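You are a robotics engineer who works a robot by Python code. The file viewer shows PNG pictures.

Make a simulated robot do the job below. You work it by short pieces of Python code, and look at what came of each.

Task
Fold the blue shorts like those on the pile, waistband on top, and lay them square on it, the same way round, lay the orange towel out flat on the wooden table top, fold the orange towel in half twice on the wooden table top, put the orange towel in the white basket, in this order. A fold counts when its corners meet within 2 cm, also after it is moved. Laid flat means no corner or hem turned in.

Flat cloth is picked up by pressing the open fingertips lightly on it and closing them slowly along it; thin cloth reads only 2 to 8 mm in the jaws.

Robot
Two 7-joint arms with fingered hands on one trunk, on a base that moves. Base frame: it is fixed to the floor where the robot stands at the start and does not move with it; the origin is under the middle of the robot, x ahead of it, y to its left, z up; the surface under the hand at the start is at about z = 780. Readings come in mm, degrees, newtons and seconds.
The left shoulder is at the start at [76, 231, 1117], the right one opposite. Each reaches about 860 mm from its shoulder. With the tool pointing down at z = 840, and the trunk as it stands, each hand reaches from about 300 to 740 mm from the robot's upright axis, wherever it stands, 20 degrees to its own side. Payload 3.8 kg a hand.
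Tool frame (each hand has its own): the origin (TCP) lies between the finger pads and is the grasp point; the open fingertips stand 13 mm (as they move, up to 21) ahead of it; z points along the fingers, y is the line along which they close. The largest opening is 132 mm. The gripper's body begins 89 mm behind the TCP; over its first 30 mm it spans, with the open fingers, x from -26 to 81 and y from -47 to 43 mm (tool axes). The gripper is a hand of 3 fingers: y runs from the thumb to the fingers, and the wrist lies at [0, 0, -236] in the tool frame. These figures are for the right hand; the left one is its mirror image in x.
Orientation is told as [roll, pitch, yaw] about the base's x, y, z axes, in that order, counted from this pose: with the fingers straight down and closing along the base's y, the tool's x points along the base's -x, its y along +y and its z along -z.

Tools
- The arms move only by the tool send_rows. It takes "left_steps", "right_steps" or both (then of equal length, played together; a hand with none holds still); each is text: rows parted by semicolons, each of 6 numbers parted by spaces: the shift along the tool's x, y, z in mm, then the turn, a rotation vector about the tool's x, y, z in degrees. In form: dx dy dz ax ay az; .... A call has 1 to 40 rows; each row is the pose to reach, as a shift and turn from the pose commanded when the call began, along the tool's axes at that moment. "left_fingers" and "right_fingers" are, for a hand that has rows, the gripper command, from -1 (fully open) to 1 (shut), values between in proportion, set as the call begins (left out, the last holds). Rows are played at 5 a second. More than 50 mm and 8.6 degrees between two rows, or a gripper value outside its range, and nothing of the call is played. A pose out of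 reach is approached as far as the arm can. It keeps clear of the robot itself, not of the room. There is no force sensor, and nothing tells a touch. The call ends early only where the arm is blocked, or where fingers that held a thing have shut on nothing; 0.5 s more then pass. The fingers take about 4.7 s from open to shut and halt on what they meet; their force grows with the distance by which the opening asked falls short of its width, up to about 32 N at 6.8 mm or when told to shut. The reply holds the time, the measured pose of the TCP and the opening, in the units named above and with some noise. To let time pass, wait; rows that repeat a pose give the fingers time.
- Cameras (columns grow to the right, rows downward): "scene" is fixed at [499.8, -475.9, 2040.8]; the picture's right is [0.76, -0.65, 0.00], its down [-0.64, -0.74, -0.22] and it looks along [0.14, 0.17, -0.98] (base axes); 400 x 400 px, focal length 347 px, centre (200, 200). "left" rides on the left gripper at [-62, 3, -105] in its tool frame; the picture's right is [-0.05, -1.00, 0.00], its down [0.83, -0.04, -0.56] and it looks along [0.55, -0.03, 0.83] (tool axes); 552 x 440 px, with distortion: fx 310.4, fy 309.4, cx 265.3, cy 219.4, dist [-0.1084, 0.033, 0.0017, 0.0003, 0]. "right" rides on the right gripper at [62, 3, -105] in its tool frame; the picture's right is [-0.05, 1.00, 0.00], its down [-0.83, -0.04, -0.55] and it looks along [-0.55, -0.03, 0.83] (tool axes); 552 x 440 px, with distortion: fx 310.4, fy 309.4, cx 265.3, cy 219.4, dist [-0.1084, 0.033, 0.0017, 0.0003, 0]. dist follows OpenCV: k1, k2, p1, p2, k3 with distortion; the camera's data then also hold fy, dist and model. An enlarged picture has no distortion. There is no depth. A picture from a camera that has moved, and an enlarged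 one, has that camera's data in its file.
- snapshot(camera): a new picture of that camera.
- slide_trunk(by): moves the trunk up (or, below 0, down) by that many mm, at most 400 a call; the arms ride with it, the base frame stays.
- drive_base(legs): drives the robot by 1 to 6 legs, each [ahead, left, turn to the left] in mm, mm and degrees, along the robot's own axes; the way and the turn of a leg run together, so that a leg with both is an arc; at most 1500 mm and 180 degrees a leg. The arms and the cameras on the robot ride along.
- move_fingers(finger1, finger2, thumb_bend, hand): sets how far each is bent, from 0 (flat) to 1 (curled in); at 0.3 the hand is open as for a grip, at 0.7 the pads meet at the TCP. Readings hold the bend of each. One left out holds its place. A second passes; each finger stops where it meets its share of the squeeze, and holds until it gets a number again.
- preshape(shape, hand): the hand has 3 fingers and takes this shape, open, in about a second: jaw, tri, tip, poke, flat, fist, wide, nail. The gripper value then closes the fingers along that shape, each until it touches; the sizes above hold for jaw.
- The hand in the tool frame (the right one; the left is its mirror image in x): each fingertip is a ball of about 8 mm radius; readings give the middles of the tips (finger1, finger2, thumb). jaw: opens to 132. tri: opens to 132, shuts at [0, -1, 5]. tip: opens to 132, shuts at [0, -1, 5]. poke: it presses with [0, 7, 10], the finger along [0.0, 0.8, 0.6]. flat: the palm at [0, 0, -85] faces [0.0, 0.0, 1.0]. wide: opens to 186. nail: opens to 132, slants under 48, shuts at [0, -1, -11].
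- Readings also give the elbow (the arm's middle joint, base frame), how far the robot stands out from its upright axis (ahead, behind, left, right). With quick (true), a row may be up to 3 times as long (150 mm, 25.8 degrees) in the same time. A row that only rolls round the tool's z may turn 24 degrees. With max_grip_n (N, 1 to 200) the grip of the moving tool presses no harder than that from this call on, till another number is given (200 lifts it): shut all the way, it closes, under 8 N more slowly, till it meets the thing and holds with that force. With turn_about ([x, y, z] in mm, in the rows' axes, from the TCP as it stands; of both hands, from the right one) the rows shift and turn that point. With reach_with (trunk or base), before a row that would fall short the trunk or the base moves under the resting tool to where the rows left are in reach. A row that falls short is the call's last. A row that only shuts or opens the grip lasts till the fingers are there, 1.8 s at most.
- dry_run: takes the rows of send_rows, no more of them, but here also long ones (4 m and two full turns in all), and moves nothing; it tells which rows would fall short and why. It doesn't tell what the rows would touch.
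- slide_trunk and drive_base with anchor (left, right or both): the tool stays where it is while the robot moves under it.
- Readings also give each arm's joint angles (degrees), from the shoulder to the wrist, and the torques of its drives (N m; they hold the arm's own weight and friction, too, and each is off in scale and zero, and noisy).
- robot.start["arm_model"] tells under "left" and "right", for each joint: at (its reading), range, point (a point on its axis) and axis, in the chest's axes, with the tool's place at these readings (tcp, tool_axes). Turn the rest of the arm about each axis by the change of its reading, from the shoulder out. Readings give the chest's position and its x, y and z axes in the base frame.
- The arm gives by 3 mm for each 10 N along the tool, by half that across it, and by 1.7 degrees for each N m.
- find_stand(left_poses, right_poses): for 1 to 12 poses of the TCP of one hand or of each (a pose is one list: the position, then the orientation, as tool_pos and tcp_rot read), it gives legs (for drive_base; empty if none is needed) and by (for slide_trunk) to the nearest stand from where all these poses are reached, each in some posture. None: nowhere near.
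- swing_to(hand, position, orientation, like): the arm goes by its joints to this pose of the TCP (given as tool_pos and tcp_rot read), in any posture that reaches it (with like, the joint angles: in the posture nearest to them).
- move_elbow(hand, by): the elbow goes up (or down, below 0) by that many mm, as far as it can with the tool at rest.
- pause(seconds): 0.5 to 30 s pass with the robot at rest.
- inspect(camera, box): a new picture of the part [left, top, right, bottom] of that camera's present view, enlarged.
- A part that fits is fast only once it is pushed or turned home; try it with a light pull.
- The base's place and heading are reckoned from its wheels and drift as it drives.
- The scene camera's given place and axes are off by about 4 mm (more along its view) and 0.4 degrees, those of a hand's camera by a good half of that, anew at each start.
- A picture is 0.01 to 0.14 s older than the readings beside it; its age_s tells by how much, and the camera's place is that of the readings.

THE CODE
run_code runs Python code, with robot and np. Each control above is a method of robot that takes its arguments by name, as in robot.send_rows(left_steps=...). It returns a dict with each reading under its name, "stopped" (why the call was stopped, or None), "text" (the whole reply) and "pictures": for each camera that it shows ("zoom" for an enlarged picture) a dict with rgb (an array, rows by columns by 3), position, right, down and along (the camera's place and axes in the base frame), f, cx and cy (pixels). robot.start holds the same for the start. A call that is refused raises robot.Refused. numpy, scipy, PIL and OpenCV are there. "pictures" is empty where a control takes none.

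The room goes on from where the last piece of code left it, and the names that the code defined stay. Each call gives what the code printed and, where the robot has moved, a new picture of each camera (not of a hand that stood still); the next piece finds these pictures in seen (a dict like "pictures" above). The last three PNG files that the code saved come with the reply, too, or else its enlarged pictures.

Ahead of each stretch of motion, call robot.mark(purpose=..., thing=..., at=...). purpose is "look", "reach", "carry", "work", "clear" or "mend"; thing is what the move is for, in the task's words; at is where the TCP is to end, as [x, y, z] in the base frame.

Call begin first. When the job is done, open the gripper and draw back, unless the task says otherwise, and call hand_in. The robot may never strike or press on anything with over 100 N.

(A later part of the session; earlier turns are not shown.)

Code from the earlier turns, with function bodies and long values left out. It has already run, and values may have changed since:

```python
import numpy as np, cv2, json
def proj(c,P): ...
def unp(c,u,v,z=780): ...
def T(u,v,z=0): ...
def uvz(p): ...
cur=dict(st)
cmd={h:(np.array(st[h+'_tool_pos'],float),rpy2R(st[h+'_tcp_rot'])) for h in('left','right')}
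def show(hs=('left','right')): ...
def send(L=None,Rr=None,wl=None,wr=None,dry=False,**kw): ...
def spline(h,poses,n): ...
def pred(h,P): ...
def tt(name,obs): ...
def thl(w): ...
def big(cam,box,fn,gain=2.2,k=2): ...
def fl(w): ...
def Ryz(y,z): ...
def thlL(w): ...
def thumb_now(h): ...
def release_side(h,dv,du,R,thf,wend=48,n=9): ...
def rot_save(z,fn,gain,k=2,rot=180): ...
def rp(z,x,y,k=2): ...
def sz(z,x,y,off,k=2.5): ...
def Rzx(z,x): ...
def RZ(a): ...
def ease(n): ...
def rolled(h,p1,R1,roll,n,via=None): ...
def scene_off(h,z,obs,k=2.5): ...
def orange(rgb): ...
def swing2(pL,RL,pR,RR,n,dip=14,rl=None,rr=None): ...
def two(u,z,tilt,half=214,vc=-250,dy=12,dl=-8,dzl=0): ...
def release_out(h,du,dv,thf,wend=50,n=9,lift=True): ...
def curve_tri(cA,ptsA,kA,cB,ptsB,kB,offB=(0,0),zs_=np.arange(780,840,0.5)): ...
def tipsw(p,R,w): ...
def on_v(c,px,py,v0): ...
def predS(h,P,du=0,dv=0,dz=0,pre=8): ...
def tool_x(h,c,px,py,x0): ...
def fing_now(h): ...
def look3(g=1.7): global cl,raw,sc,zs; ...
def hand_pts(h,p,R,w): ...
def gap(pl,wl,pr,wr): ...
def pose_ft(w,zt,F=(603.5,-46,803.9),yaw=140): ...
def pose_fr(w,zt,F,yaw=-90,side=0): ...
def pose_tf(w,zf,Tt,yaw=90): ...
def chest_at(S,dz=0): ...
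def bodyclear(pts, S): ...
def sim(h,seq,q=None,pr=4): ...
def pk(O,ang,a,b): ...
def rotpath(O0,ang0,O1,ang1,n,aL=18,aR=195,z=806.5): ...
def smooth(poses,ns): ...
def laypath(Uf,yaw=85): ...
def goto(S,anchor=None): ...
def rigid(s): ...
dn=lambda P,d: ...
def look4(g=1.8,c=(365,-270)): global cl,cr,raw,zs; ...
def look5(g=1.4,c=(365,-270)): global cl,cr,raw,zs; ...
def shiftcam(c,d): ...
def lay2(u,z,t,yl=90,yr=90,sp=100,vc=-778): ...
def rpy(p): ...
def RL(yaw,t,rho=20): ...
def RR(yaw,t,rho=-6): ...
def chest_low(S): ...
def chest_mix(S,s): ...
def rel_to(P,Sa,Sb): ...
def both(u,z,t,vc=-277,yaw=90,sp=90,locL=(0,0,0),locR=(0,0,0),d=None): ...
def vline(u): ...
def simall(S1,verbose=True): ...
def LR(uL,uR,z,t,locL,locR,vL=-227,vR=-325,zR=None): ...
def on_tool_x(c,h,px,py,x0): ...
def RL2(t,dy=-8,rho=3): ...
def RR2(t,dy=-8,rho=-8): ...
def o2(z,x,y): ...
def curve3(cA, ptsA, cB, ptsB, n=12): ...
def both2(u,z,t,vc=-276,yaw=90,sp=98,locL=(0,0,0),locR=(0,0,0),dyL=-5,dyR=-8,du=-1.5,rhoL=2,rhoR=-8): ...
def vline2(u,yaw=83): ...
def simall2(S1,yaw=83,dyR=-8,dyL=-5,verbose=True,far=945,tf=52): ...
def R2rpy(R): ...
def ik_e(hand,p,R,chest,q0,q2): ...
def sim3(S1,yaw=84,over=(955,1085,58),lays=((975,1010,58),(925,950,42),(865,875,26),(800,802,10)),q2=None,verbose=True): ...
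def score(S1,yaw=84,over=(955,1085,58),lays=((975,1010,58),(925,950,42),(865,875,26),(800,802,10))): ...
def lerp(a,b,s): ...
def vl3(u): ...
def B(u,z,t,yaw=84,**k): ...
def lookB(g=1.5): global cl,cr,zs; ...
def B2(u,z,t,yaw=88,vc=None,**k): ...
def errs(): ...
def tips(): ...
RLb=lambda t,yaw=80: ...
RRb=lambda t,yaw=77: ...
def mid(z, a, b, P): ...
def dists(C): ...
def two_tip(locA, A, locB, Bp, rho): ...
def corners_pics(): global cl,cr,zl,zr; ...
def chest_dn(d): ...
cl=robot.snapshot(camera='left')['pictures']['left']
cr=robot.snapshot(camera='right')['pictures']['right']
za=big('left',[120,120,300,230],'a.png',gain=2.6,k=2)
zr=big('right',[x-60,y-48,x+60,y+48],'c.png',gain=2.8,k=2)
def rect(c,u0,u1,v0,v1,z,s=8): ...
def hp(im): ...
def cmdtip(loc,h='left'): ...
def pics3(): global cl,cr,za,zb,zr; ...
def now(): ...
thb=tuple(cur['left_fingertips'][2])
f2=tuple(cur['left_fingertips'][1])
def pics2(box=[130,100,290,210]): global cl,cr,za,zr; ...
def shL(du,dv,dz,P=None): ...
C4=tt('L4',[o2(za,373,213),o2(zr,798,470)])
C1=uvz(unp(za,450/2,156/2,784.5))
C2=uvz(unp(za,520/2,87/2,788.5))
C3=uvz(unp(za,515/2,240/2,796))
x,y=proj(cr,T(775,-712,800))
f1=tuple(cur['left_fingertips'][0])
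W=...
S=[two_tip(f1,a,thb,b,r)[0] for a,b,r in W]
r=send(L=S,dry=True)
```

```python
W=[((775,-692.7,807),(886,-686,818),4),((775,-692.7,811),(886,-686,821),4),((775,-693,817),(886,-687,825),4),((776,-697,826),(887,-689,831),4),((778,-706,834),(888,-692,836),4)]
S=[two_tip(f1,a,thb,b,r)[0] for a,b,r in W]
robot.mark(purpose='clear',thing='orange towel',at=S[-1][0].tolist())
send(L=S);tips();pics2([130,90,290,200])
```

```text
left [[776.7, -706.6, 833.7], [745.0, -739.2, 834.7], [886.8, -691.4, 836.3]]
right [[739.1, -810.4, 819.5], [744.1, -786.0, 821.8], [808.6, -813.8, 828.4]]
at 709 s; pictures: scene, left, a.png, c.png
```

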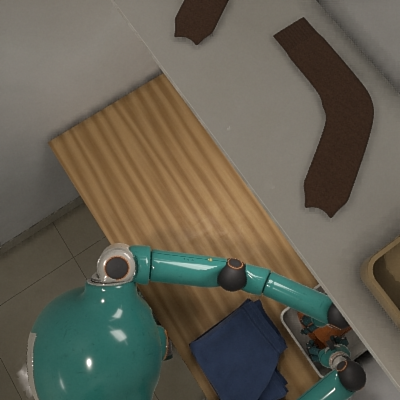

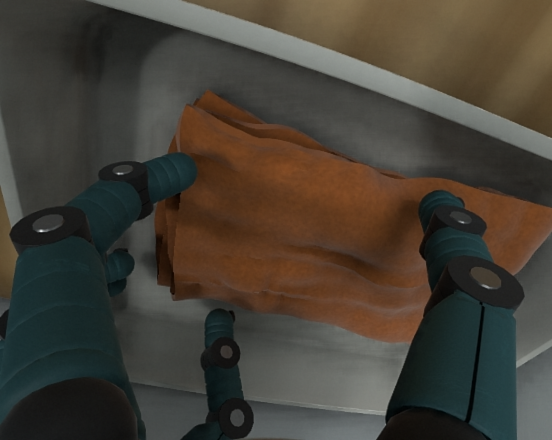

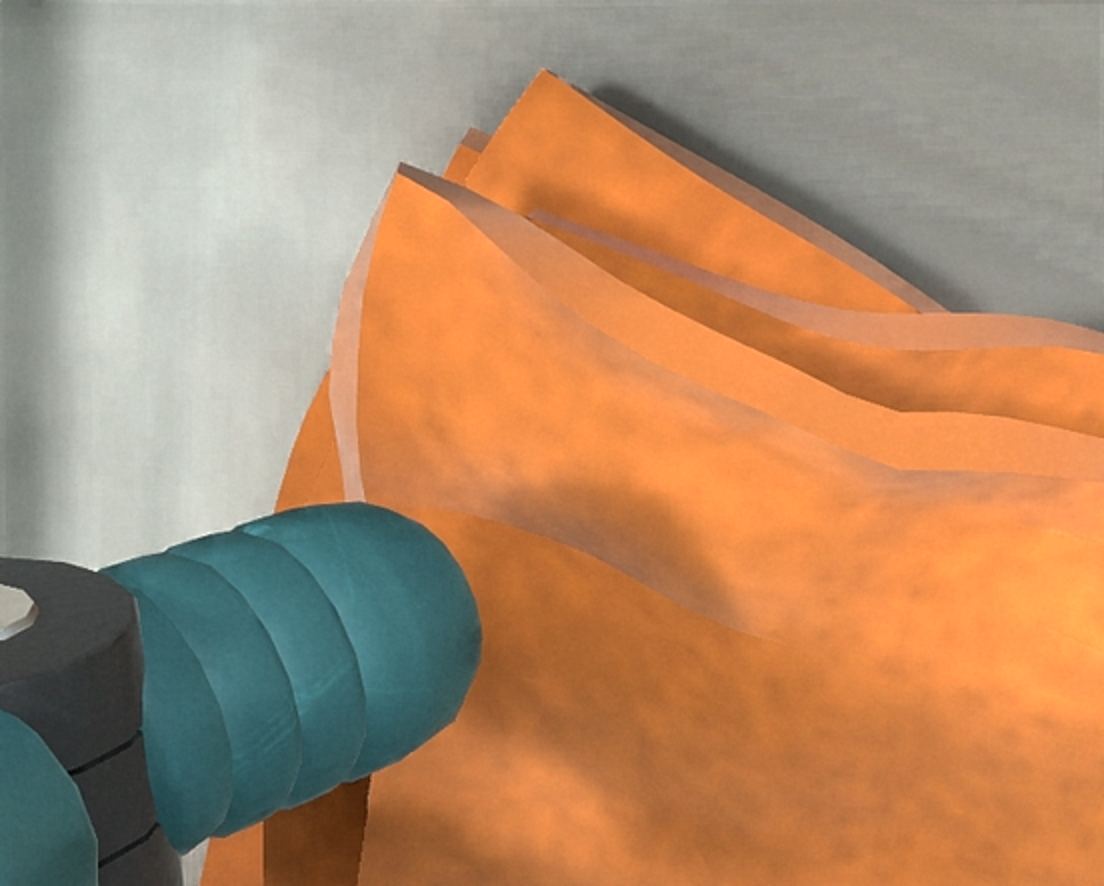

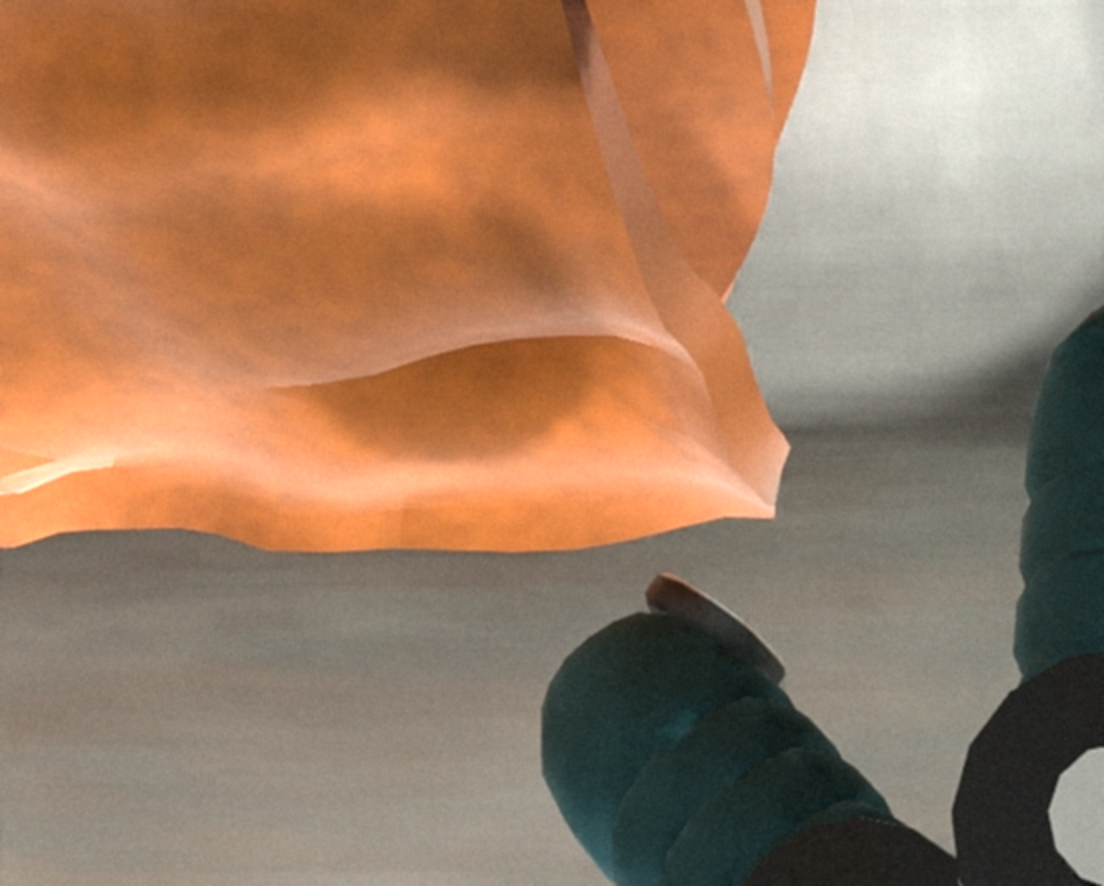

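```python
C4=tt('L4',[o2(za,400,169),o2(zr,782,482)])
C1=uvz(unp(za,467/2,137/2,784.5));C2=uvz(unp(za,547/2,70/2,788));C3=uvz(unp(za,535/2,215/2,796))
print(C1.round(1),C2.round(1),C3.round(1));dists([C1,C2,C3,C4])
x,y=proj(cl,T(772,-828,795));zf=big('left',[x-40,y-32,x+40,y+32],'a.png',gain=2.2,k=2)
x,y=proj(cr,T(772,-822,795));zg=big('right',[x-70,y-56,x+70,y+56],'c.png',gain=2.2,k=2)
zr3=big('right',[0,0,552,440],'b.png',gain=2.0,k=2)
```

```text
L4 [ 769.6 -691.4  804.4] [2.6 2.6]
[ 773.5 -695.3  784.5] [ 778.6 -688.   788. ] [ 780.2 -695.3  796. ]
L1-L2 plan 8.9 3d 9.5
L1-L3 plan 6.7 3d 13.3
L1-L4 plan 5.5 3d 20.6
L2-L3 plan 7.4 3d 10.9
L2-L4 plan 9.6 3d 19.0
L3-L4 plan 11.3 3d 14.1
at 709 s; pictures: a.png, c.png, b.png
```

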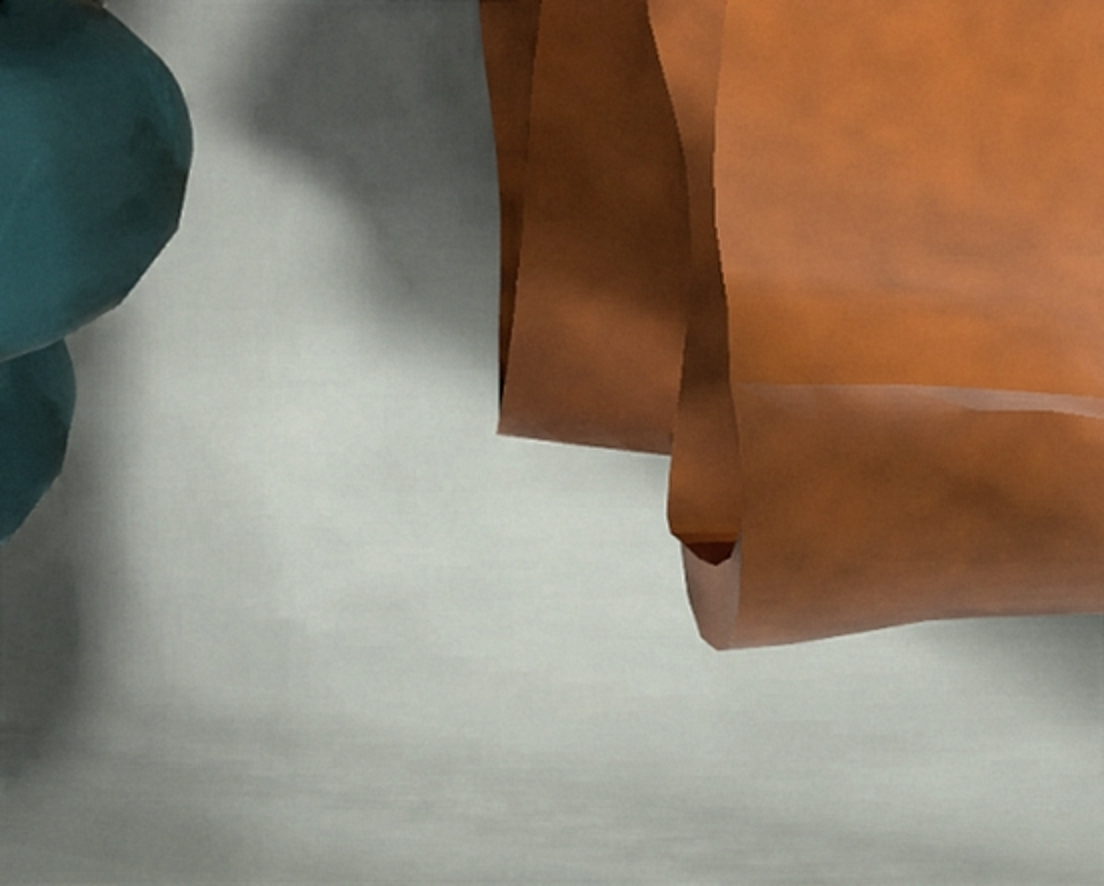

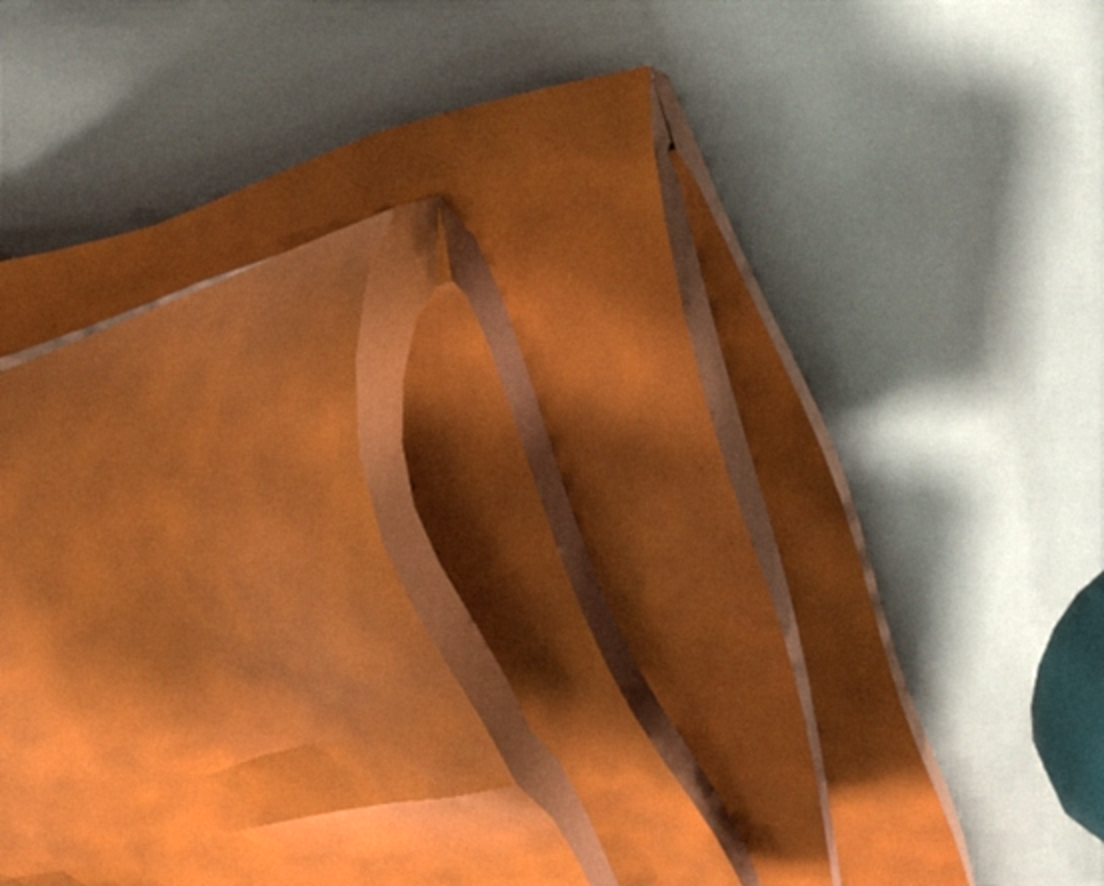

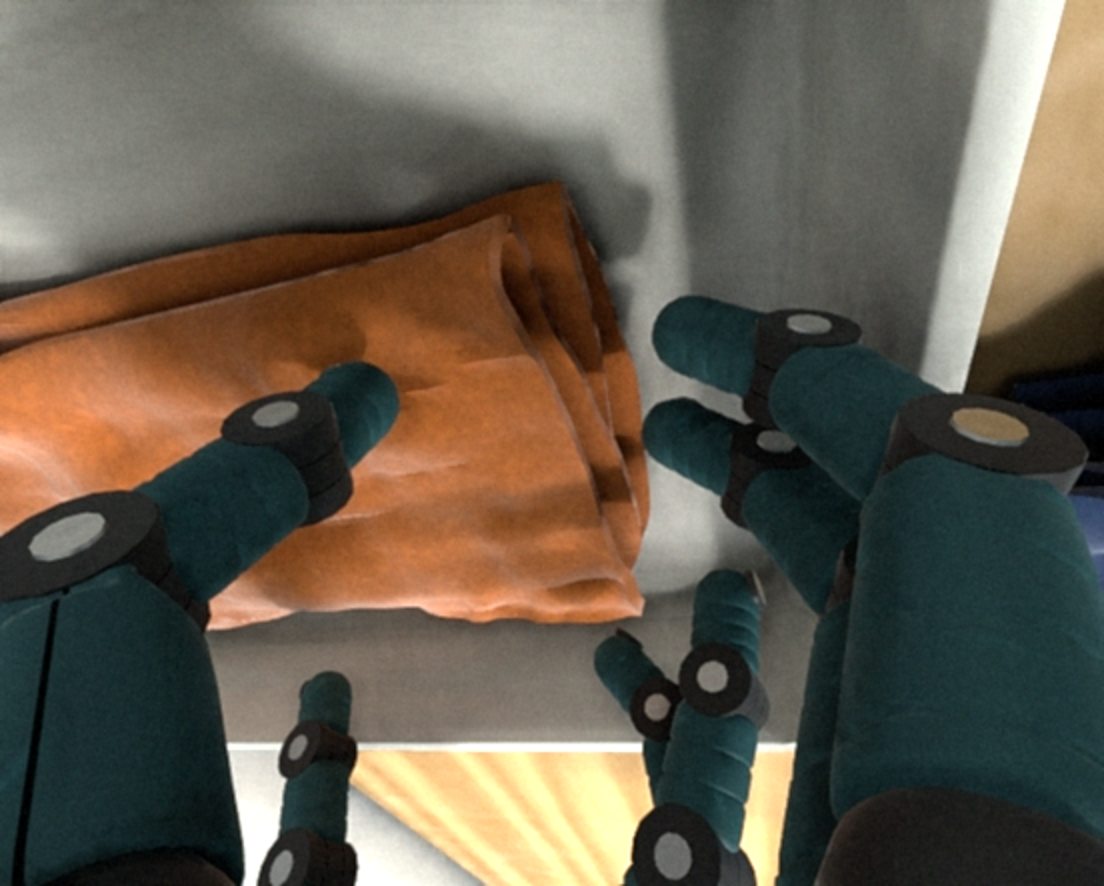

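```python
F1=tt('F1',[o2(zf,501,415),o2(zg,660,95)])
F2=tt('F2',[o2(zf,716,607),o2(zg,440,240)])
print(np.linalg.norm((F1-F2)[:2]),np.linalg.norm(F1-F2))
W=[((772,-696,826),(883,-688,830),4),((770.5,-691.5,817),(881.5,-686,823),4),((770.5,-691,809),(881.5,-686,818),4),((771,-691,803),(882,-686,815),4),((771.5,-691.3,798.5),(882.5,-686,813),4),((771.7,-691.3,796.5),(882.7,-686,812),4)]
S=[two_tip(f1,a,thb,b,r)[0] for a,b,r in W]
print([uvz(P[0]+P[1]@np.array(f2)).round(0).tolist() for P in S[-2:]])
r=send(L=S,dry=True);print(min(gap(P,132,cmd['right'],52) for P in S))
```

```text
F1 [ 764.5 -838.   786.1] [2.2 2.2]
F2 [ 777.8 -836.8  796.6] [3.5 3.5]
13.336586820216278 16.973897860677333
[[737.0, -722.0, 795.0], [737.0, -722.0, 793.0]]
every row is in reach
left fingertips at the last pose, as now bent (base frame): [[687.0, -774.0, 796.0], [650.0, -800.0, 793.0], [797.0, -781.0, 813.0]]
14.9
at 709 s; pictures: scene
```

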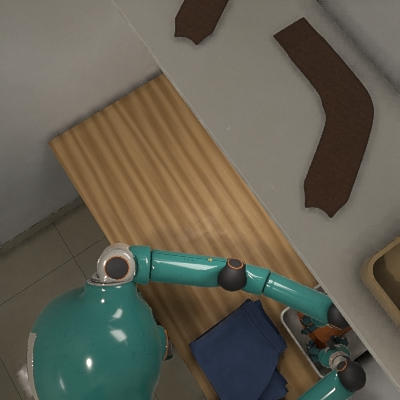

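```python
W=[((772,-696,826),(883,-688,830),4),((770.5,-691.5,817),(881.5,-685,822),4),((770.5,-691,809),(881.5,-685,816),4),((771,-691,803),(882,-685,812),4),((771.5,-691.3,799),(882.5,-685,809),4),((771.7,-691.3,797),(882.7,-685,808),4)]
S=[two_tip(f1,a,thb,b,r)[0] for a,b,r in W]
r=send(L=S,dry=True)
if r['text'].startswith('every'):
    robot.mark(purpose='work',thing='orange towel',at=S[-1][0].tolist())
    send(L=S);tips();print(errs());pics2([130,110,290,220])
```

```text
every row is in reach
left fingertips at the last pose, as now bent (base frame): [[687.0, -774.0, 797.0], [651.0, -800.0, 795.0], [798.0, -780.0, 809.0]]
left [[770.7, -692.0, 796.9], [736.9, -722.4, 794.8], [881.0, -684.4, 808.8]]
right [[739.1, -810.4, 819.5], [744.1, -786.0, 821.8], [808.6, -813.8, 828.4]]
{'left': [-0.8, -0.1, 0.3], 'right': [-0.3, 1.4, 2.1]}
at 711 s; pictures: scene, left, a.png, c.png
```

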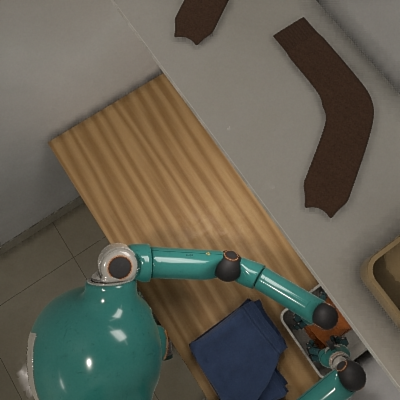

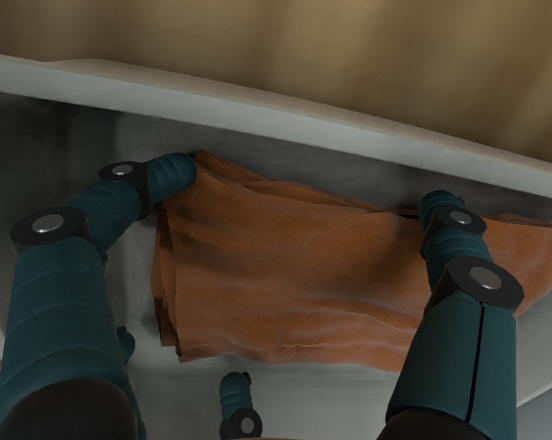

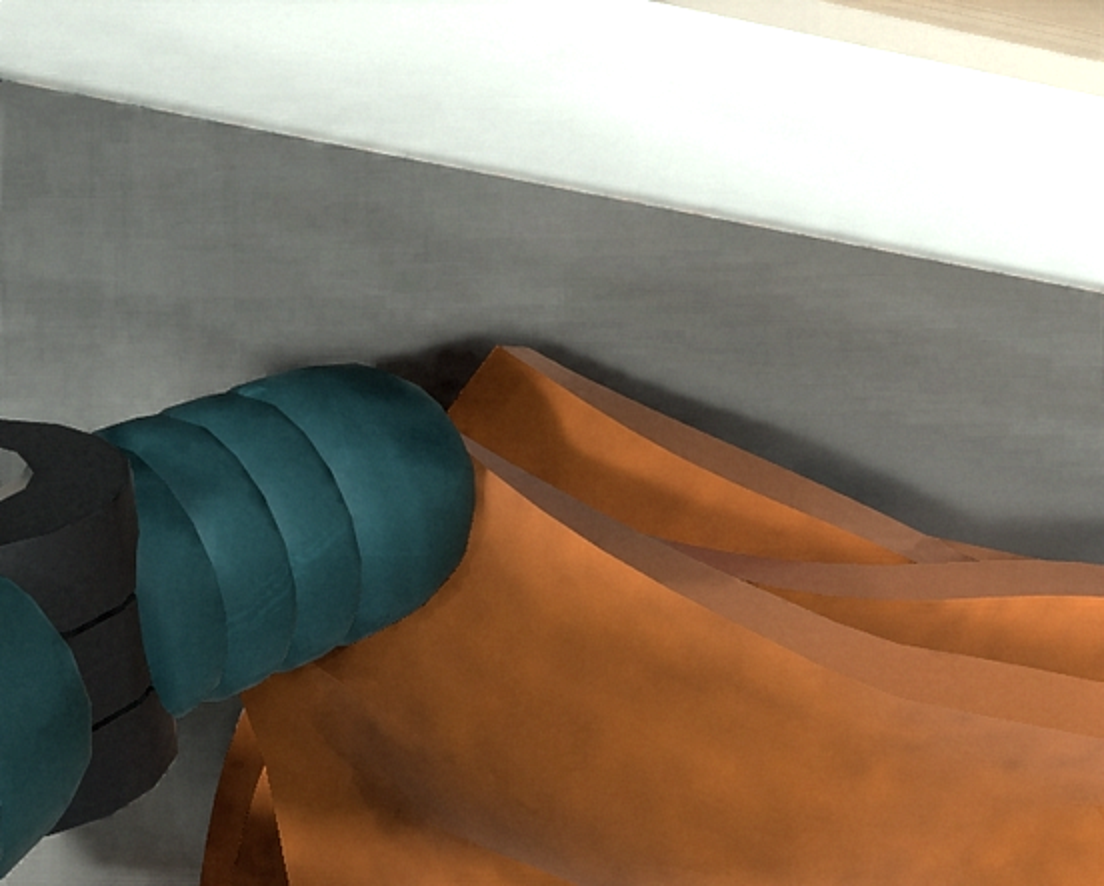

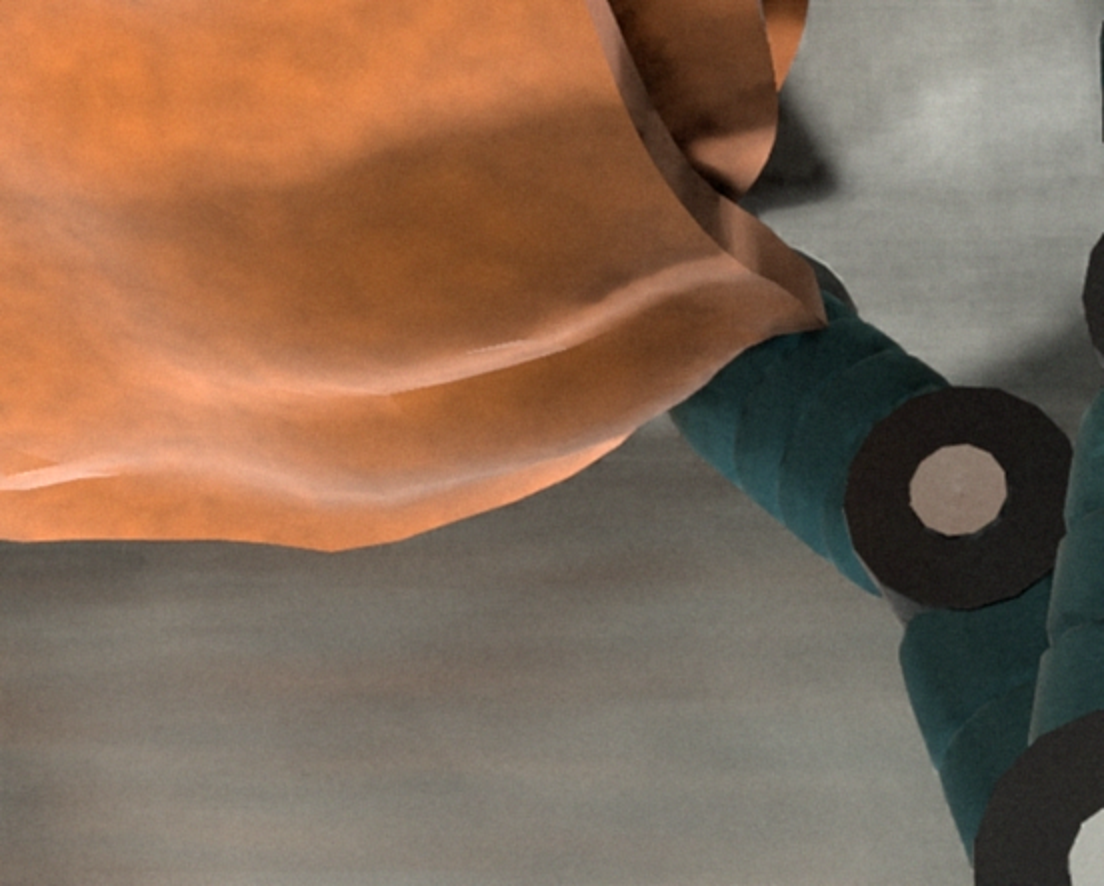

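```python
W=[((771.5,-690.5,799),(882.5,-685,809),4),((771,-689,802),(882,-684.5,811),4),((770.5,-687.5,805.5),(881.5,-684,813),4),((770,-686.5,810),(881,-684,816),4),((770,-687,817),(881,-684.5,822),4),((773,-695,828),(884,-687,831),4),((778,-706,834),(888,-692,836),4)]
S=[two_tip(f1,a,thb,b,r)[0] for a,b,r in W]
r=send(L=S,dry=True)
if r['text'].startswith('every'):
    robot.mark(purpose='clear',thing='orange towel',at=S[-1][0].tolist())
    send(L=S);tips();pics2([130,90,290,200])
```

```text
every row is in reach
left fingertips at the last pose, as now bent (base frame): [[692.0, -790.0, 834.0], [657.0, -818.0, 835.0], [803.0, -788.0, 837.0]]
left [[777.1, -706.4, 834.4], [745.3, -739.0, 835.3], [887.2, -691.4, 837.4]]
right [[739.1, -810.4, 819.5], [744.1, -786.0, 821.8], [808.6, -813.8, 828.4]]
at 713 s; pictures: scene, left, a.png, c.png
```

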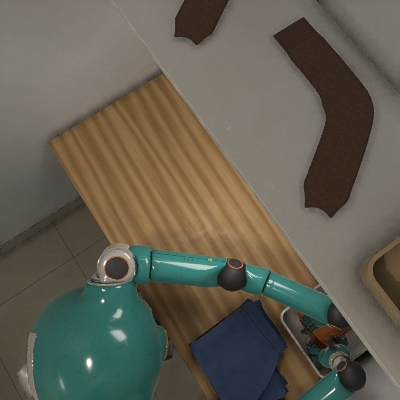

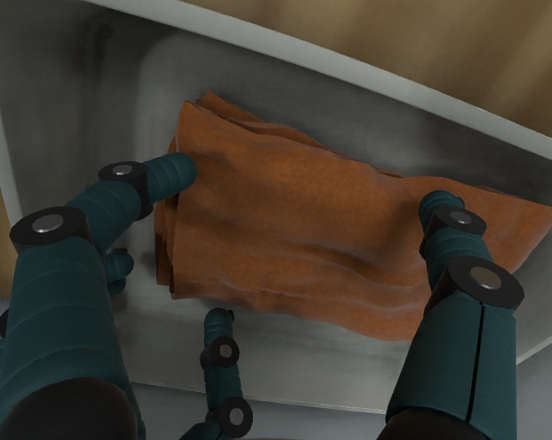

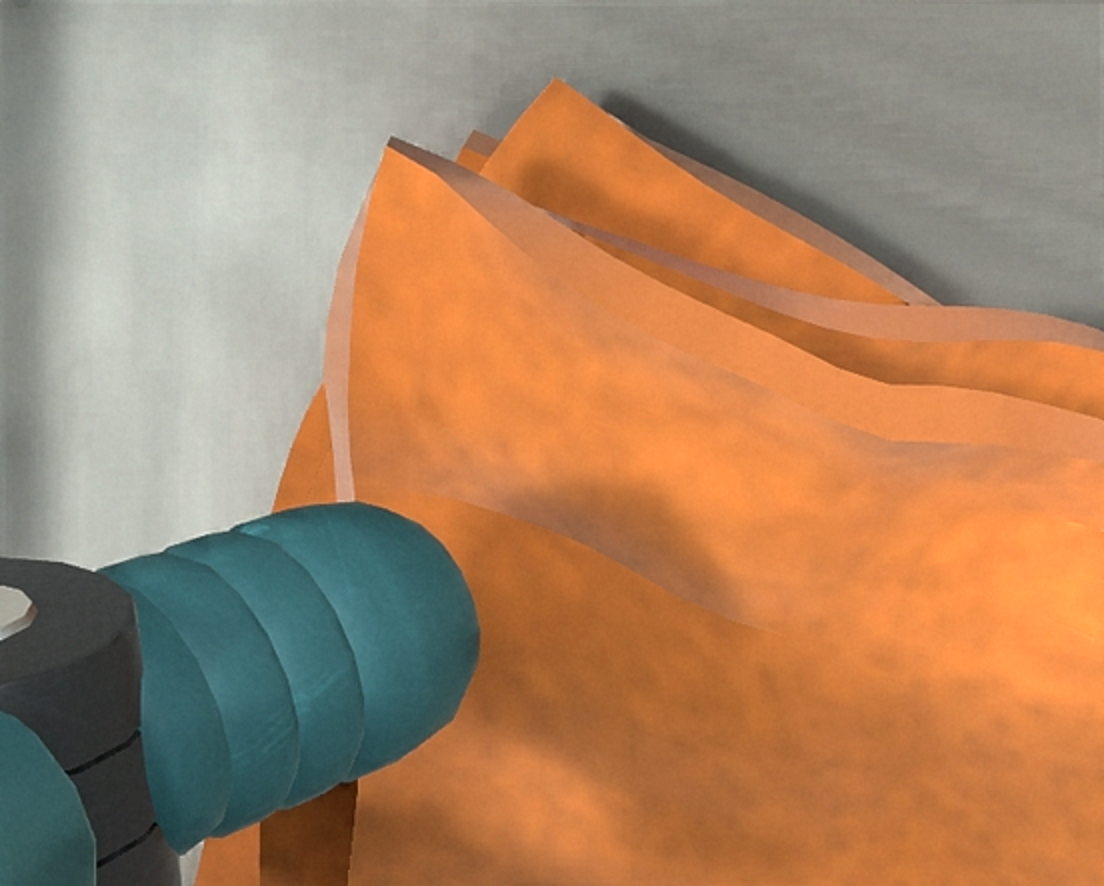

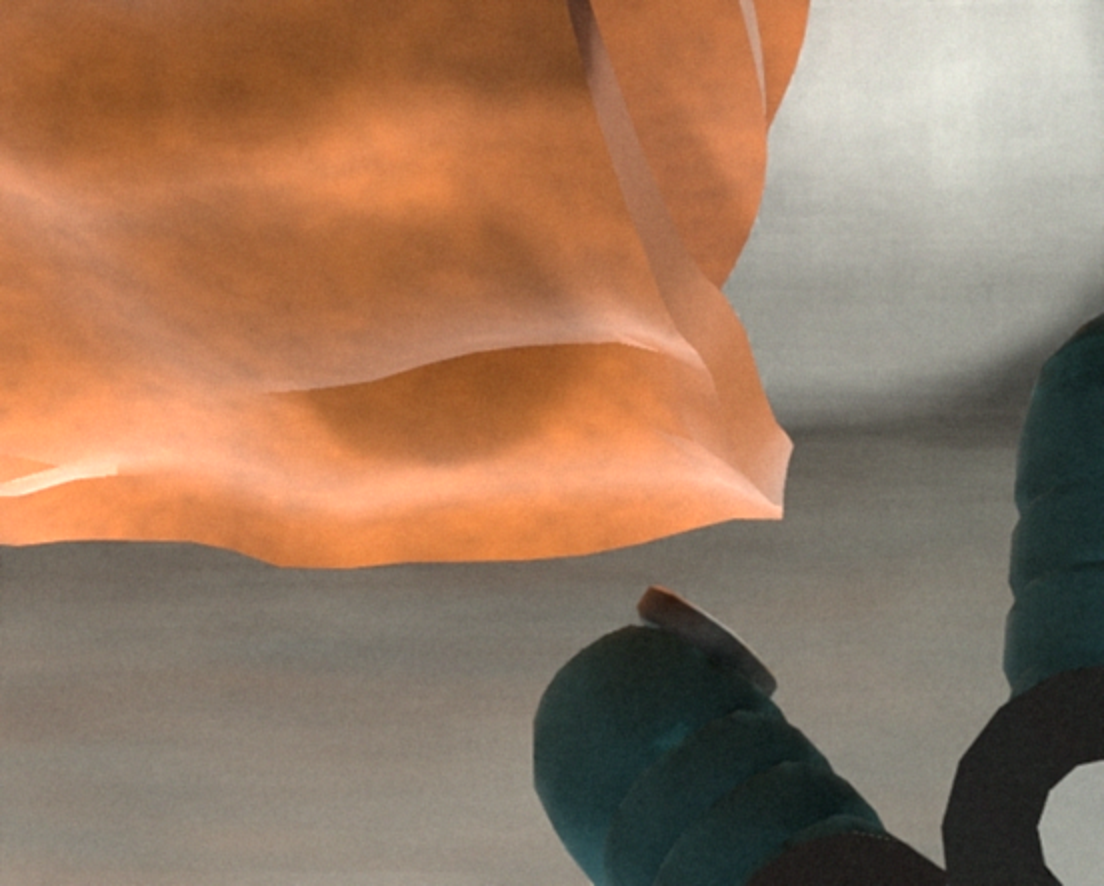

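```python
C4=tt('L4',[o2(za,389,142),o2(zr,788,482)])
C1=uvz(unp(za,469/2,139/2,784.5));C2=uvz(unp(za,558/2,79/2,788))
print(C1.round(1),C2.round(1));dists([C1,C2,C3,C4]);now()
za2=big('left',[170,85,230,135],'a.png',gain=2.2,k=2)
```

```text
L4 [ 769.3 -690.3  803.7] [2.6 2.6]
[ 774.4 -695.5  784.5] [ 780.2 -688.5  788. ]
L1-L2 plan 9.1 3d 9.7
L1-L3 plan 5.8 3d 12.9
L1-L4 plan 7.3 3d 20.5
L2-L3 plan 6.7 3d 10.5
L2-L4 plan 11.1 3d 19.2
L3-L4 plan 12.0 3d 14.2
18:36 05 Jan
at 713 s; pictures: a.png
```

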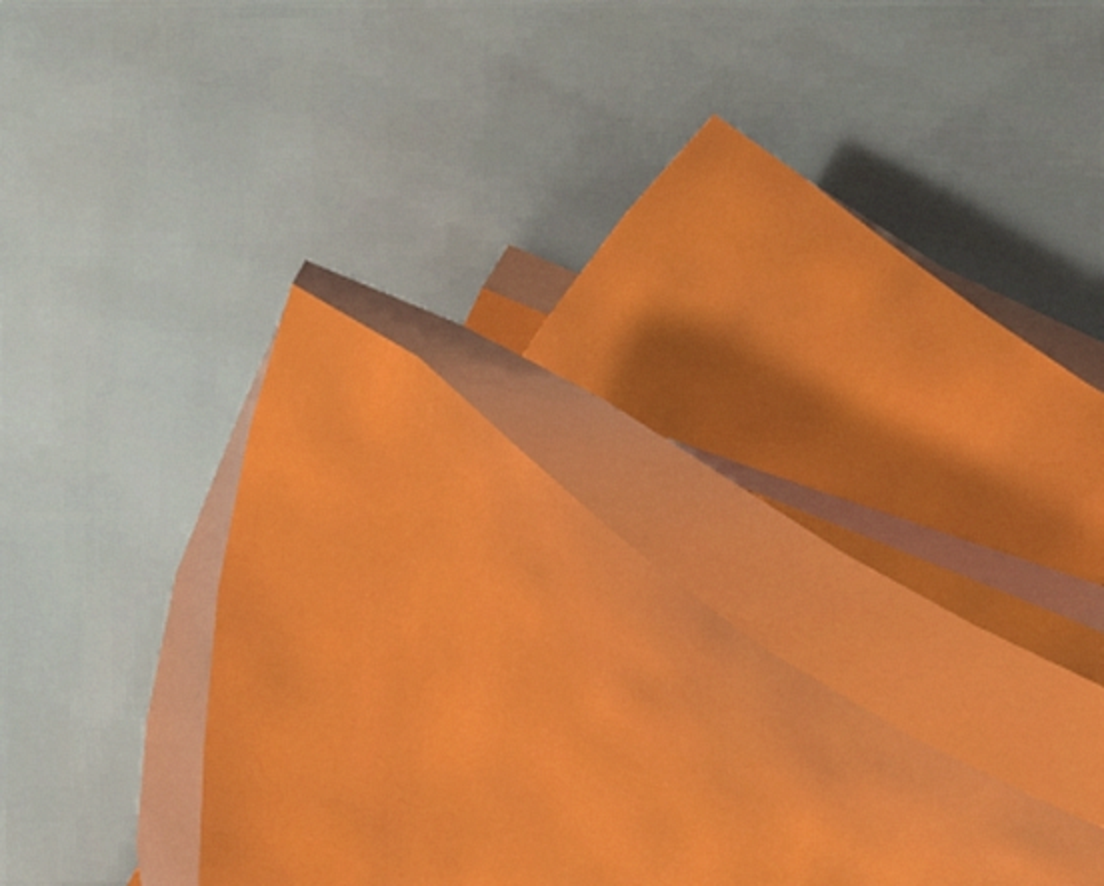

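```python
show()
for h in cmd: print(h,uvz(cmd[h][0]).round(),np.round([uvz(cmd[h][1][:,i]) for i in range(3)],2).tolist())
```

```text
t 712.6 stopped None base [161.3, -447.2, -31.2] chest [197.2, -469.3, 1055.6]
left uvz [ 814.1 -709.3  840.6] err [-0.7  0.1  0.7] 0.2 w 96.7 q [110.0, 12.0, -30.0, 34.0, 45.0, -100.0, -107.0] elb [ 639. -453. 1023.]
   tips [[-11.9, 35.4, 5.0], [12.4, 73.9, 5.3], [-0.6, -75.2, 4.1]] tq [18.86, 2.32, 2.59, 5.32, -0.05, 0.11, 0.09]
right uvz [ 773.9 -806.3  828.8] err [-0.3  1.4  2.1] 0.3 w 52.6 q [98.0, 33.0, -34.0, 58.0, 62.0, -100.0, -157.0] elb [ 455. -853.  983.]
   tips [[12.7, 33.8, 4.0], [-12.3, 34.3, 5.1], [0.0, -35.2, 4.2]] tq [21.51, 4.1, 3.96, 2.51, 0.13, 0.24, -0.01]
left [ 815. -709.  840.] [[0.23, -0.97, 0.07], [-0.97, -0.23, -0.01], [0.02, -0.07, -1.0]]
right [ 774. -808.  827.] [[-0.21, -0.97, -0.14], [-0.97, 0.22, -0.1], [0.13, 0.11, -0.98]]
at 713 s; pictures: none, as the robot has not moved
```

```python
Rl0=cmd['left'][1];Rr0=cmd['right'][1]
SL=spline('left',[(T(806,-702,890),Rl0),(T(765,-640,965),RL(98,6,8)),(T(690,-490,1005),RL(92,10,10))],[3,4,6])
SR=spline('right',[(T(772,-803,878),Rr0),(T(750,-770,955),RR(74,10,-6)),(T(700,-690,1000),RR(68,14,-2))],[3,4,6])
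pred('left',SL);pred('right',SR)
print([gap(a,132,b,132) for a,b in zip(SL,SR)])
r=send(L=SL,Rr=SR,dry=True)
```

```text
left [ 813. -708.  856.] [ 111.   13.  -29.   35.   46. -102. -107.] 0.0 elb [ 641. -453. 1030.]
left [ 806. -702.  890.] [ 112.   15.  -28.   40.   47. -107. -105.] 0.0 elb [ 647. -446. 1037.]
left [ 789. -678.  931.] [ 110.   23.  -35.   60.   58. -112.  -97.] 0.0 elb [ 673. -405. 1037.]
left [ 765. -640.  965.] [ 111.   35.  -42.   78.   72. -112.  -88.] 0.0 elb [ 697. -350. 1056.]
left [ 742. -598.  984.] [ 111.   44.  -43.   92.   80. -112.  -82.] 0.0 elb [ 709. -304. 1070.]
left [ 717. -548.  999.] [ 110.   53.  -42.  105.   88. -112.  -78.] 0.0 elb [ 713. -254. 1082.]
left [ 690. -490. 1005.] [ 107.   62.  -37.  118.   95. -112.  -75.] 0.0 elb [ 708. -199. 1085.]
left [ 690. -490. 1005.] [ 107.   62.  -37.  118.   95. -112.  -75.] 0.0 elb [ 708. -199. 1085.]
right [ 774. -807.  843.] [  99.   33.  -34.   57.   62. -101. -157.] 0.0 elb [ 457. -853.  991.]
right [ 772. -803.  878.] [ 102.   34.  -33.   58.   63. -104. -156.] 0.0 elb [ 461. -853. 1009.]
right [ 764. -790.  920.] [ 104.   35.  -32.   64.   64. -108. -150.] 0.0 elb [ 460. -857. 1021.]
right [ 750. -770.  955.] [ 105.   36.  -32.   72.   65. -112. -142.] 0.0 elb [ 460. -859. 1032.]
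right [ 736. -748.  976.] [ 109.   39.  -37.   78.   70. -112. -132.] 0.0 elb [ 457. -865. 1052.]
right [ 719. -721.  993.] [ 112.   40.  -42.   84.   75. -112. -123.] 0.0 elb [ 457. -866. 1071.]
right [ 700. -690. 1000.] [ 115.   40.  -46.   90.   78. -112. -113.] 0.0 elb [ 458. -862. 1086.]
right [ 700. -690. 1000.] [ 115.   40.  -46.   90.   78. -112. -113.] 0.0 elb [ 458. -862. 1086.]
[np.float64(21.5), np.float64(21.1), np.float64(19.4), np.float64(16.7), np.float64(16.9), np.float64(20.4), np.float64(26.3), np.float64(32.8), np.float64(41.1), np.float64(51.0), np.float64(62.3), np.float64(74.8), np.float64(88.4)]
every row is in reach
left fingertips at the last pose, as now bent (base frame): [[595.0, -551.0, 992.0], [555.0, -572.0, 989.0], [702.0, -571.0, 1014.0]]
right fingertips at the last pose, as now bent (base frame): [[584.0, -759.0, 989.0], [596.0, -738.0, 990.0], [649.0, -780.0, 1007.0]]
at 713 s; pictures: scene
```

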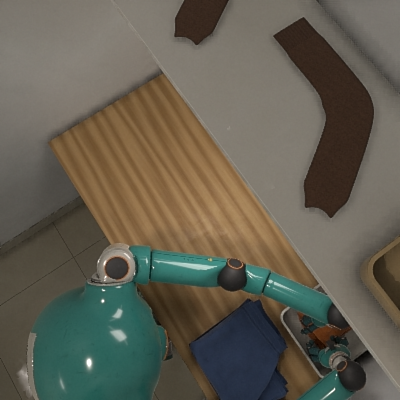

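```python
SL=spline('left',[(T(806,-700,890),RL(103,5,4)),(T(775,-625,960),RL(97,18,6)),(T(720,-480,990),RL(88,28,8))],[3,4,6])
SR=spline('right',[(T(774,-803,878),RR(77,10,-7)),(T(760,-770,945),RR(74,20,-4)),(T(730,-690,985),RR(72,30,2))],[3,4,6])
pred('left',SL);pred('right',SR)
print([float(gap(a,132,b,132)) for a,b in zip(SL,SR)])
r=send(L=SL,Rr=SR,dry=True)
```

```text
left [ 813. -708.  856.] [ 110.   13.  -30.   37.   45. -103. -106.] 0.0 elb [ 642. -450. 1025.]
left [ 806. -700.  890.] [ 110.   15.  -30.   47.   45. -108. -102.] 0.0 elb [ 650. -440. 1025.]
left [ 793. -670.  930.] [ 109.   26.  -40.   67.   55. -112.  -94.] 0.0 elb [ 678. -395. 1033.]
left [ 775. -625.  960.] [ 111.   38.  -48.   87.   66. -112.  -86.] 0.0 elb [ 701. -337. 1059.]
left [ 758. -581.  975.] [ 111.   47.  -48.  102.   71. -112.  -82.] 0.0 elb [ 711. -289. 1071.]
left [ 739. -533.  986.] [ 109.   56.  -46.  115.   75. -112.  -80.] 0.0 elb [ 713. -239. 1080.]
left [ 720. -480.  990.] [ 105.   65.  -41.  128.   79. -111.  -80.] 0.0 elb [ 706. -184. 1082.]
left [ 720. -480.  990.] [ 105.   65.  -41.  128.   79. -111.  -80.] 0.0 elb [ 706. -184. 1082.]
right [ 774. -807.  844.] [  98.   34.  -34.   60.   62. -100. -156.] 0.0 elb [ 454. -857.  988.]
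right [ 774. -803.  878.] [ 100.   35.  -33.   64.   62. -102. -154.] 0.0 elb [ 453. -862.  999.]
right [ 769. -790.  915.] [ 100.   37.  -32.   73.   60. -105. -146.] 0.0 elb [ 449. -868. 1005.]
right [ 760. -770.  945.] [ 101.   38.  -32.   83.   58. -107. -139.] 0.0 elb [ 448. -871. 1008.]
right [ 751. -748.  964.] [ 102.   37.  -33.   89.   56. -110. -133.] 0.0 elb [ 453. -865. 1013.]
right [ 741. -721.  978.] [ 104.   36.  -35.   94.   55. -112. -126.] 0.0 elb [ 459. -858. 1022.]
right [ 730. -690.  985.] [ 108.   36.  -42.   99.   56. -112. -116.] 0.0 elb [ 465. -853. 1040.]
right [ 730. -690.  985.] [ 108.   36.  -42.   99.   56. -112. -116.] 0.0 elb [ 465. -853. 1040.]
[19.3, 17.4, 14.3, 10.8, 12.3, 17.9, 24.9, 32.8, 41.7, 51.3, 61.4, 72.2, 83.4]
every row is in reach
left fingertips at the last pose, as now bent (base frame): [[633.0, -543.0, 967.0], [594.0, -562.0, 952.0], [726.0, -569.0, 1022.0]]
right fingertips at the last pose, as now bent (base frame): [[618.0, -767.0, 967.0], [628.0, -745.0, 966.0], [677.0, -781.0, 1001.0]]
at 713 s; pictures: scene
```

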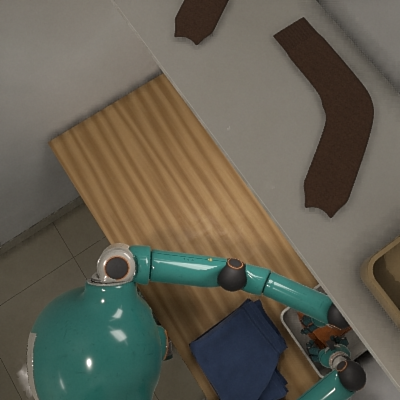

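```python
SL=spline('left',[(T(806,-692,890),RL(103,4,4)),(T(780,-600,955),RL(97,15,6)),(T(730,-460,980),RL(88,26,8))],[3,4,5])
SR=spline('right',[(T(776,-798,878),RR(77,7,-8)),(T(770,-750,945),RR(76,12,-8)),(T(745,-665,975),RR(76,22,-6))],[3,4,5])
pred('left',SL);pred('right',SR)
print([float(gap(a,132,b,132)) for a,b in zip(SL,SR)])
r=send(L=SL,Rr=SR,dry=True)
```

```text
left [ 813. -707.  857.] [ 110.   13.  -30.   38.   45. -103. -106.] 0.0 elb [ 643. -449. 1025.]
left [ 806. -692.  890.] [ 109.   16.  -29.   49.   46. -110. -102.] 0.0 elb [ 654. -433. 1021.]
left [ 795. -654.  927.] [ 108.   29.  -40.   70.   59. -112.  -93.] 0.0 elb [ 686. -378. 1032.]
left [ 780. -600.  955.] [ 109.   42.  -46.   89.   69. -112.  -87.] 0.0 elb [ 707. -313. 1053.]
left [ 763. -547.  969.] [ 107.   52.  -45.  106.   73. -112.  -84.] 0.0 elb [ 713. -255. 1062.]
left [ 742. -490.  979.] [ 103.   62.  -40.  121.   77. -112.  -83.] 0.0 elb [ 709. -195. 1065.]
left [ 730. -460.  980.] [  99.   68.  -36.  128.   79. -111.  -84.] 0.0 elb [ 701. -161. 1067.]
right [ 775. -806.  844.] [  99.   33.  -34.   57.   62. -101. -157.] 0.0 elb [ 457. -853.  991.]
right [ 776. -798.  878.] [ 102.   34.  -33.   59.   63. -104. -155.] 0.0 elb [ 461. -851. 1007.]
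right [ 774. -779.  915.] [ 104.   34.  -32.   64.   63. -106. -150.] 0.0 elb [ 463. -851. 1018.]
right [ 770. -750.  945.] [ 105.   33.  -31.   70.   63. -108. -144.] 0.0 elb [ 467. -846. 1024.]
right [ 763. -719.  962.] [ 105.   32.  -31.   78.   62. -109. -138.] 0.0 elb [ 469. -842. 1022.]
right [ 752. -684.  973.] [ 105.   31.  -32.   86.   60. -111. -131.] 0.0 elb [ 473. -835. 1018.]
right [ 745. -665.  975.] [ 105.   30.  -33.   90.   58. -111. -127.] 0.0 elb [ 476. -829. 1015.]
[19.4, 16.1, 14.2, 13.9, 19.4, 29.1, 40.4, 51.3, 62.9, 74.8, 87.1, 99.8]
every row is in reach
left fingertips at the last pose, as now bent (base frame): [[644.0, -524.0, 958.0], [605.0, -543.0, 945.0], [740.0, -550.0, 1010.0]]
right fingertips at the last pose, as now bent (base frame): [[634.0, -744.0, 959.0], [642.0, -722.0, 961.0], [697.0, -756.0, 987.0]]
at 713 s; pictures: scene
```

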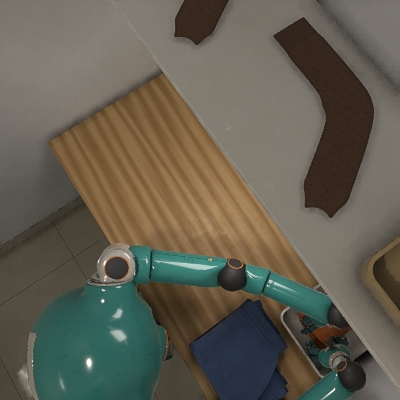

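```python
SL=spline('left',[(T(806,-692,890),RL(103,4,4)),(T(780,-600,955),RL(97,15,6)),(T(700,-350,975),RL(80,28,8))],[3,4,8])
SR=spline('right',[(T(776,-798,878),RR(77,7,-8)),(T(770,-750,945),RR(76,12,-8)),(T(720,-570,975),RR(78,26,-6))],[3,4,8])
pred('left',SL);pred('right',SR)
g=[float(gap(a,132,b,132)) for a,b in zip(SL,SR)];print(g)
r=send(L=SL,Rr=SR,dry=True)
if r['text'].startswith('every') and min(g)>10:
    robot.mark(purpose='clear',thing='orange towel',at=SR[-1][0].tolist())
    send(L=SL,Rr=SR,wl=132,wr=132);show()
```

```text
left [ 813. -707.  857.] [ 110.   13.  -30.   38.   45. -103. -106.] 0.0 elb [ 643. -449. 1025.]
left [ 806. -692.  890.] [ 109.   16.  -29.   49.   46. -110. -102.] 0.0 elb [ 654. -433. 1021.]
left [ 795. -655.  928.] [ 109.   29.  -40.   70.   59. -112.  -93.] 0.0 elb [ 686. -378. 1033.]
left [ 780. -600.  955.] [ 109.   42.  -46.   89.   69. -112.  -87.] 0.0 elb [ 707. -313. 1053.]
left [ 763. -545.  963.] [ 105.   52.  -44.  105.   73. -112.  -85.] 0.0 elb [ 713. -253. 1055.]
left [ 745. -486.  970.] [ 100.   62.  -38.  120.   78. -111.  -86.] 0.0 elb [ 708. -189. 1055.]
left [ 723. -421.  974.] [  91.   75.  -28.  133.   84. -107.  -90.] 0.0 elb [ 682. -112. 1063.]
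left [ 700. -350.  975.] [  65.   91.    0.  141.   91.  -99. -100.] 4.6 elb [ 620.  -22. 1072.]
left [ 700. -350.  975.] [  65.   91.    0.  141.   91.  -99. -100.] 4.6 elb [ 620.  -22. 1072.]
right [ 775. -806.  844.] [  99.   33.  -34.   57.   62. -101. -157.] 0.0 elb [ 457. -853.  991.]
right [ 776. -798.  878.] [ 102.   34.  -33.   59.   63. -104. -155.] 0.0 elb [ 461. -851. 1007.]
right [ 774. -779.  917.] [ 104.   34.  -32.   64.   63. -106. -150.] 0.0 elb [ 463. -851. 1019.]
right [ 770. -750.  945.] [ 105.   33.  -31.   70.   63. -108. -144.] 0.0 elb [ 467. -846. 1024.]
right [ 764. -716.  957.] [ 105.   32.  -31.   78.   62. -109. -138.] 0.0 elb [ 470. -841. 1020.]
right [ 752. -674.  967.] [ 104.   30.  -32.   85.   60. -110. -131.] 0.0 elb [ 475. -830. 1015.]
right [ 738. -626.  973.] [ 105.   26.  -34.   93.   58. -112. -123.] 0.0 elb [ 484. -811. 1011.]
right [ 720. -570.  975.] [ 107.   22.  -39.   98.   56. -112. -115.] 0.0 elb [ 495. -788. 1016.]
right [ 720. -570.  975.] [ 107.   22.  -39.   98.   56. -112. -115.] 0.0 elb [ 495. -788. 1016.]
[19.4, 16.1, 14.2, 14.0, 19.5, 29.3, 40.4, 51.3, 62.3, 73.0, 83.4, 93.6, 103.5, 113.3, 122.9]
every row is in reach
left fingertips at the last pose, as now bent (base frame): [[629.0, -408.0, 952.0], [589.0, -421.0, 937.0], [719.0, -447.0, 1007.0]]
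right fingertips at the last pose, as now bent (base frame): [[622.0, -649.0, 957.0], [628.0, -626.0, 959.0], [683.0, -657.0, 989.0]]
t 716.2 stopped None base [161.4, -447.3, -31.2] chest [197.7, -469.7, 1055.2]
left uvz [ 698.3 -350.9  975.5] err [-1.7 -0.9  0.5] 0.3 w 131.8 q [80.0, 107.0, -22.0, 144.0, 95.0, -82.0, -99.0] elb [ 578.   -2. 1146.]
   tips [[-12.6, 74.0, 4.8], [12.4, 73.9, 5.3], [-0.6, -75.2, 4.1]] tq [6.96, 5.74, 4.38, -1.62, -0.54, 0.12, 0.04]
right uvz [ 721.1 -568.9  977.6] err [1.1 1.1 2.6] 0.3 w 131.7 q [117.0, 32.0, -53.0, 98.0, 70.0, -99.0, -107.0] elb [ 485. -817. 1079.]
   tips [[12.0, 73.6, 5.2], [-12.3, 74.6, 6.2], [0.0, -74.9, 4.0]] tq [18.07, 3.39, 5.85, -0.3, -0.13, 0.3, -0.08]
at 716 s; pictures: scene, right, left
```

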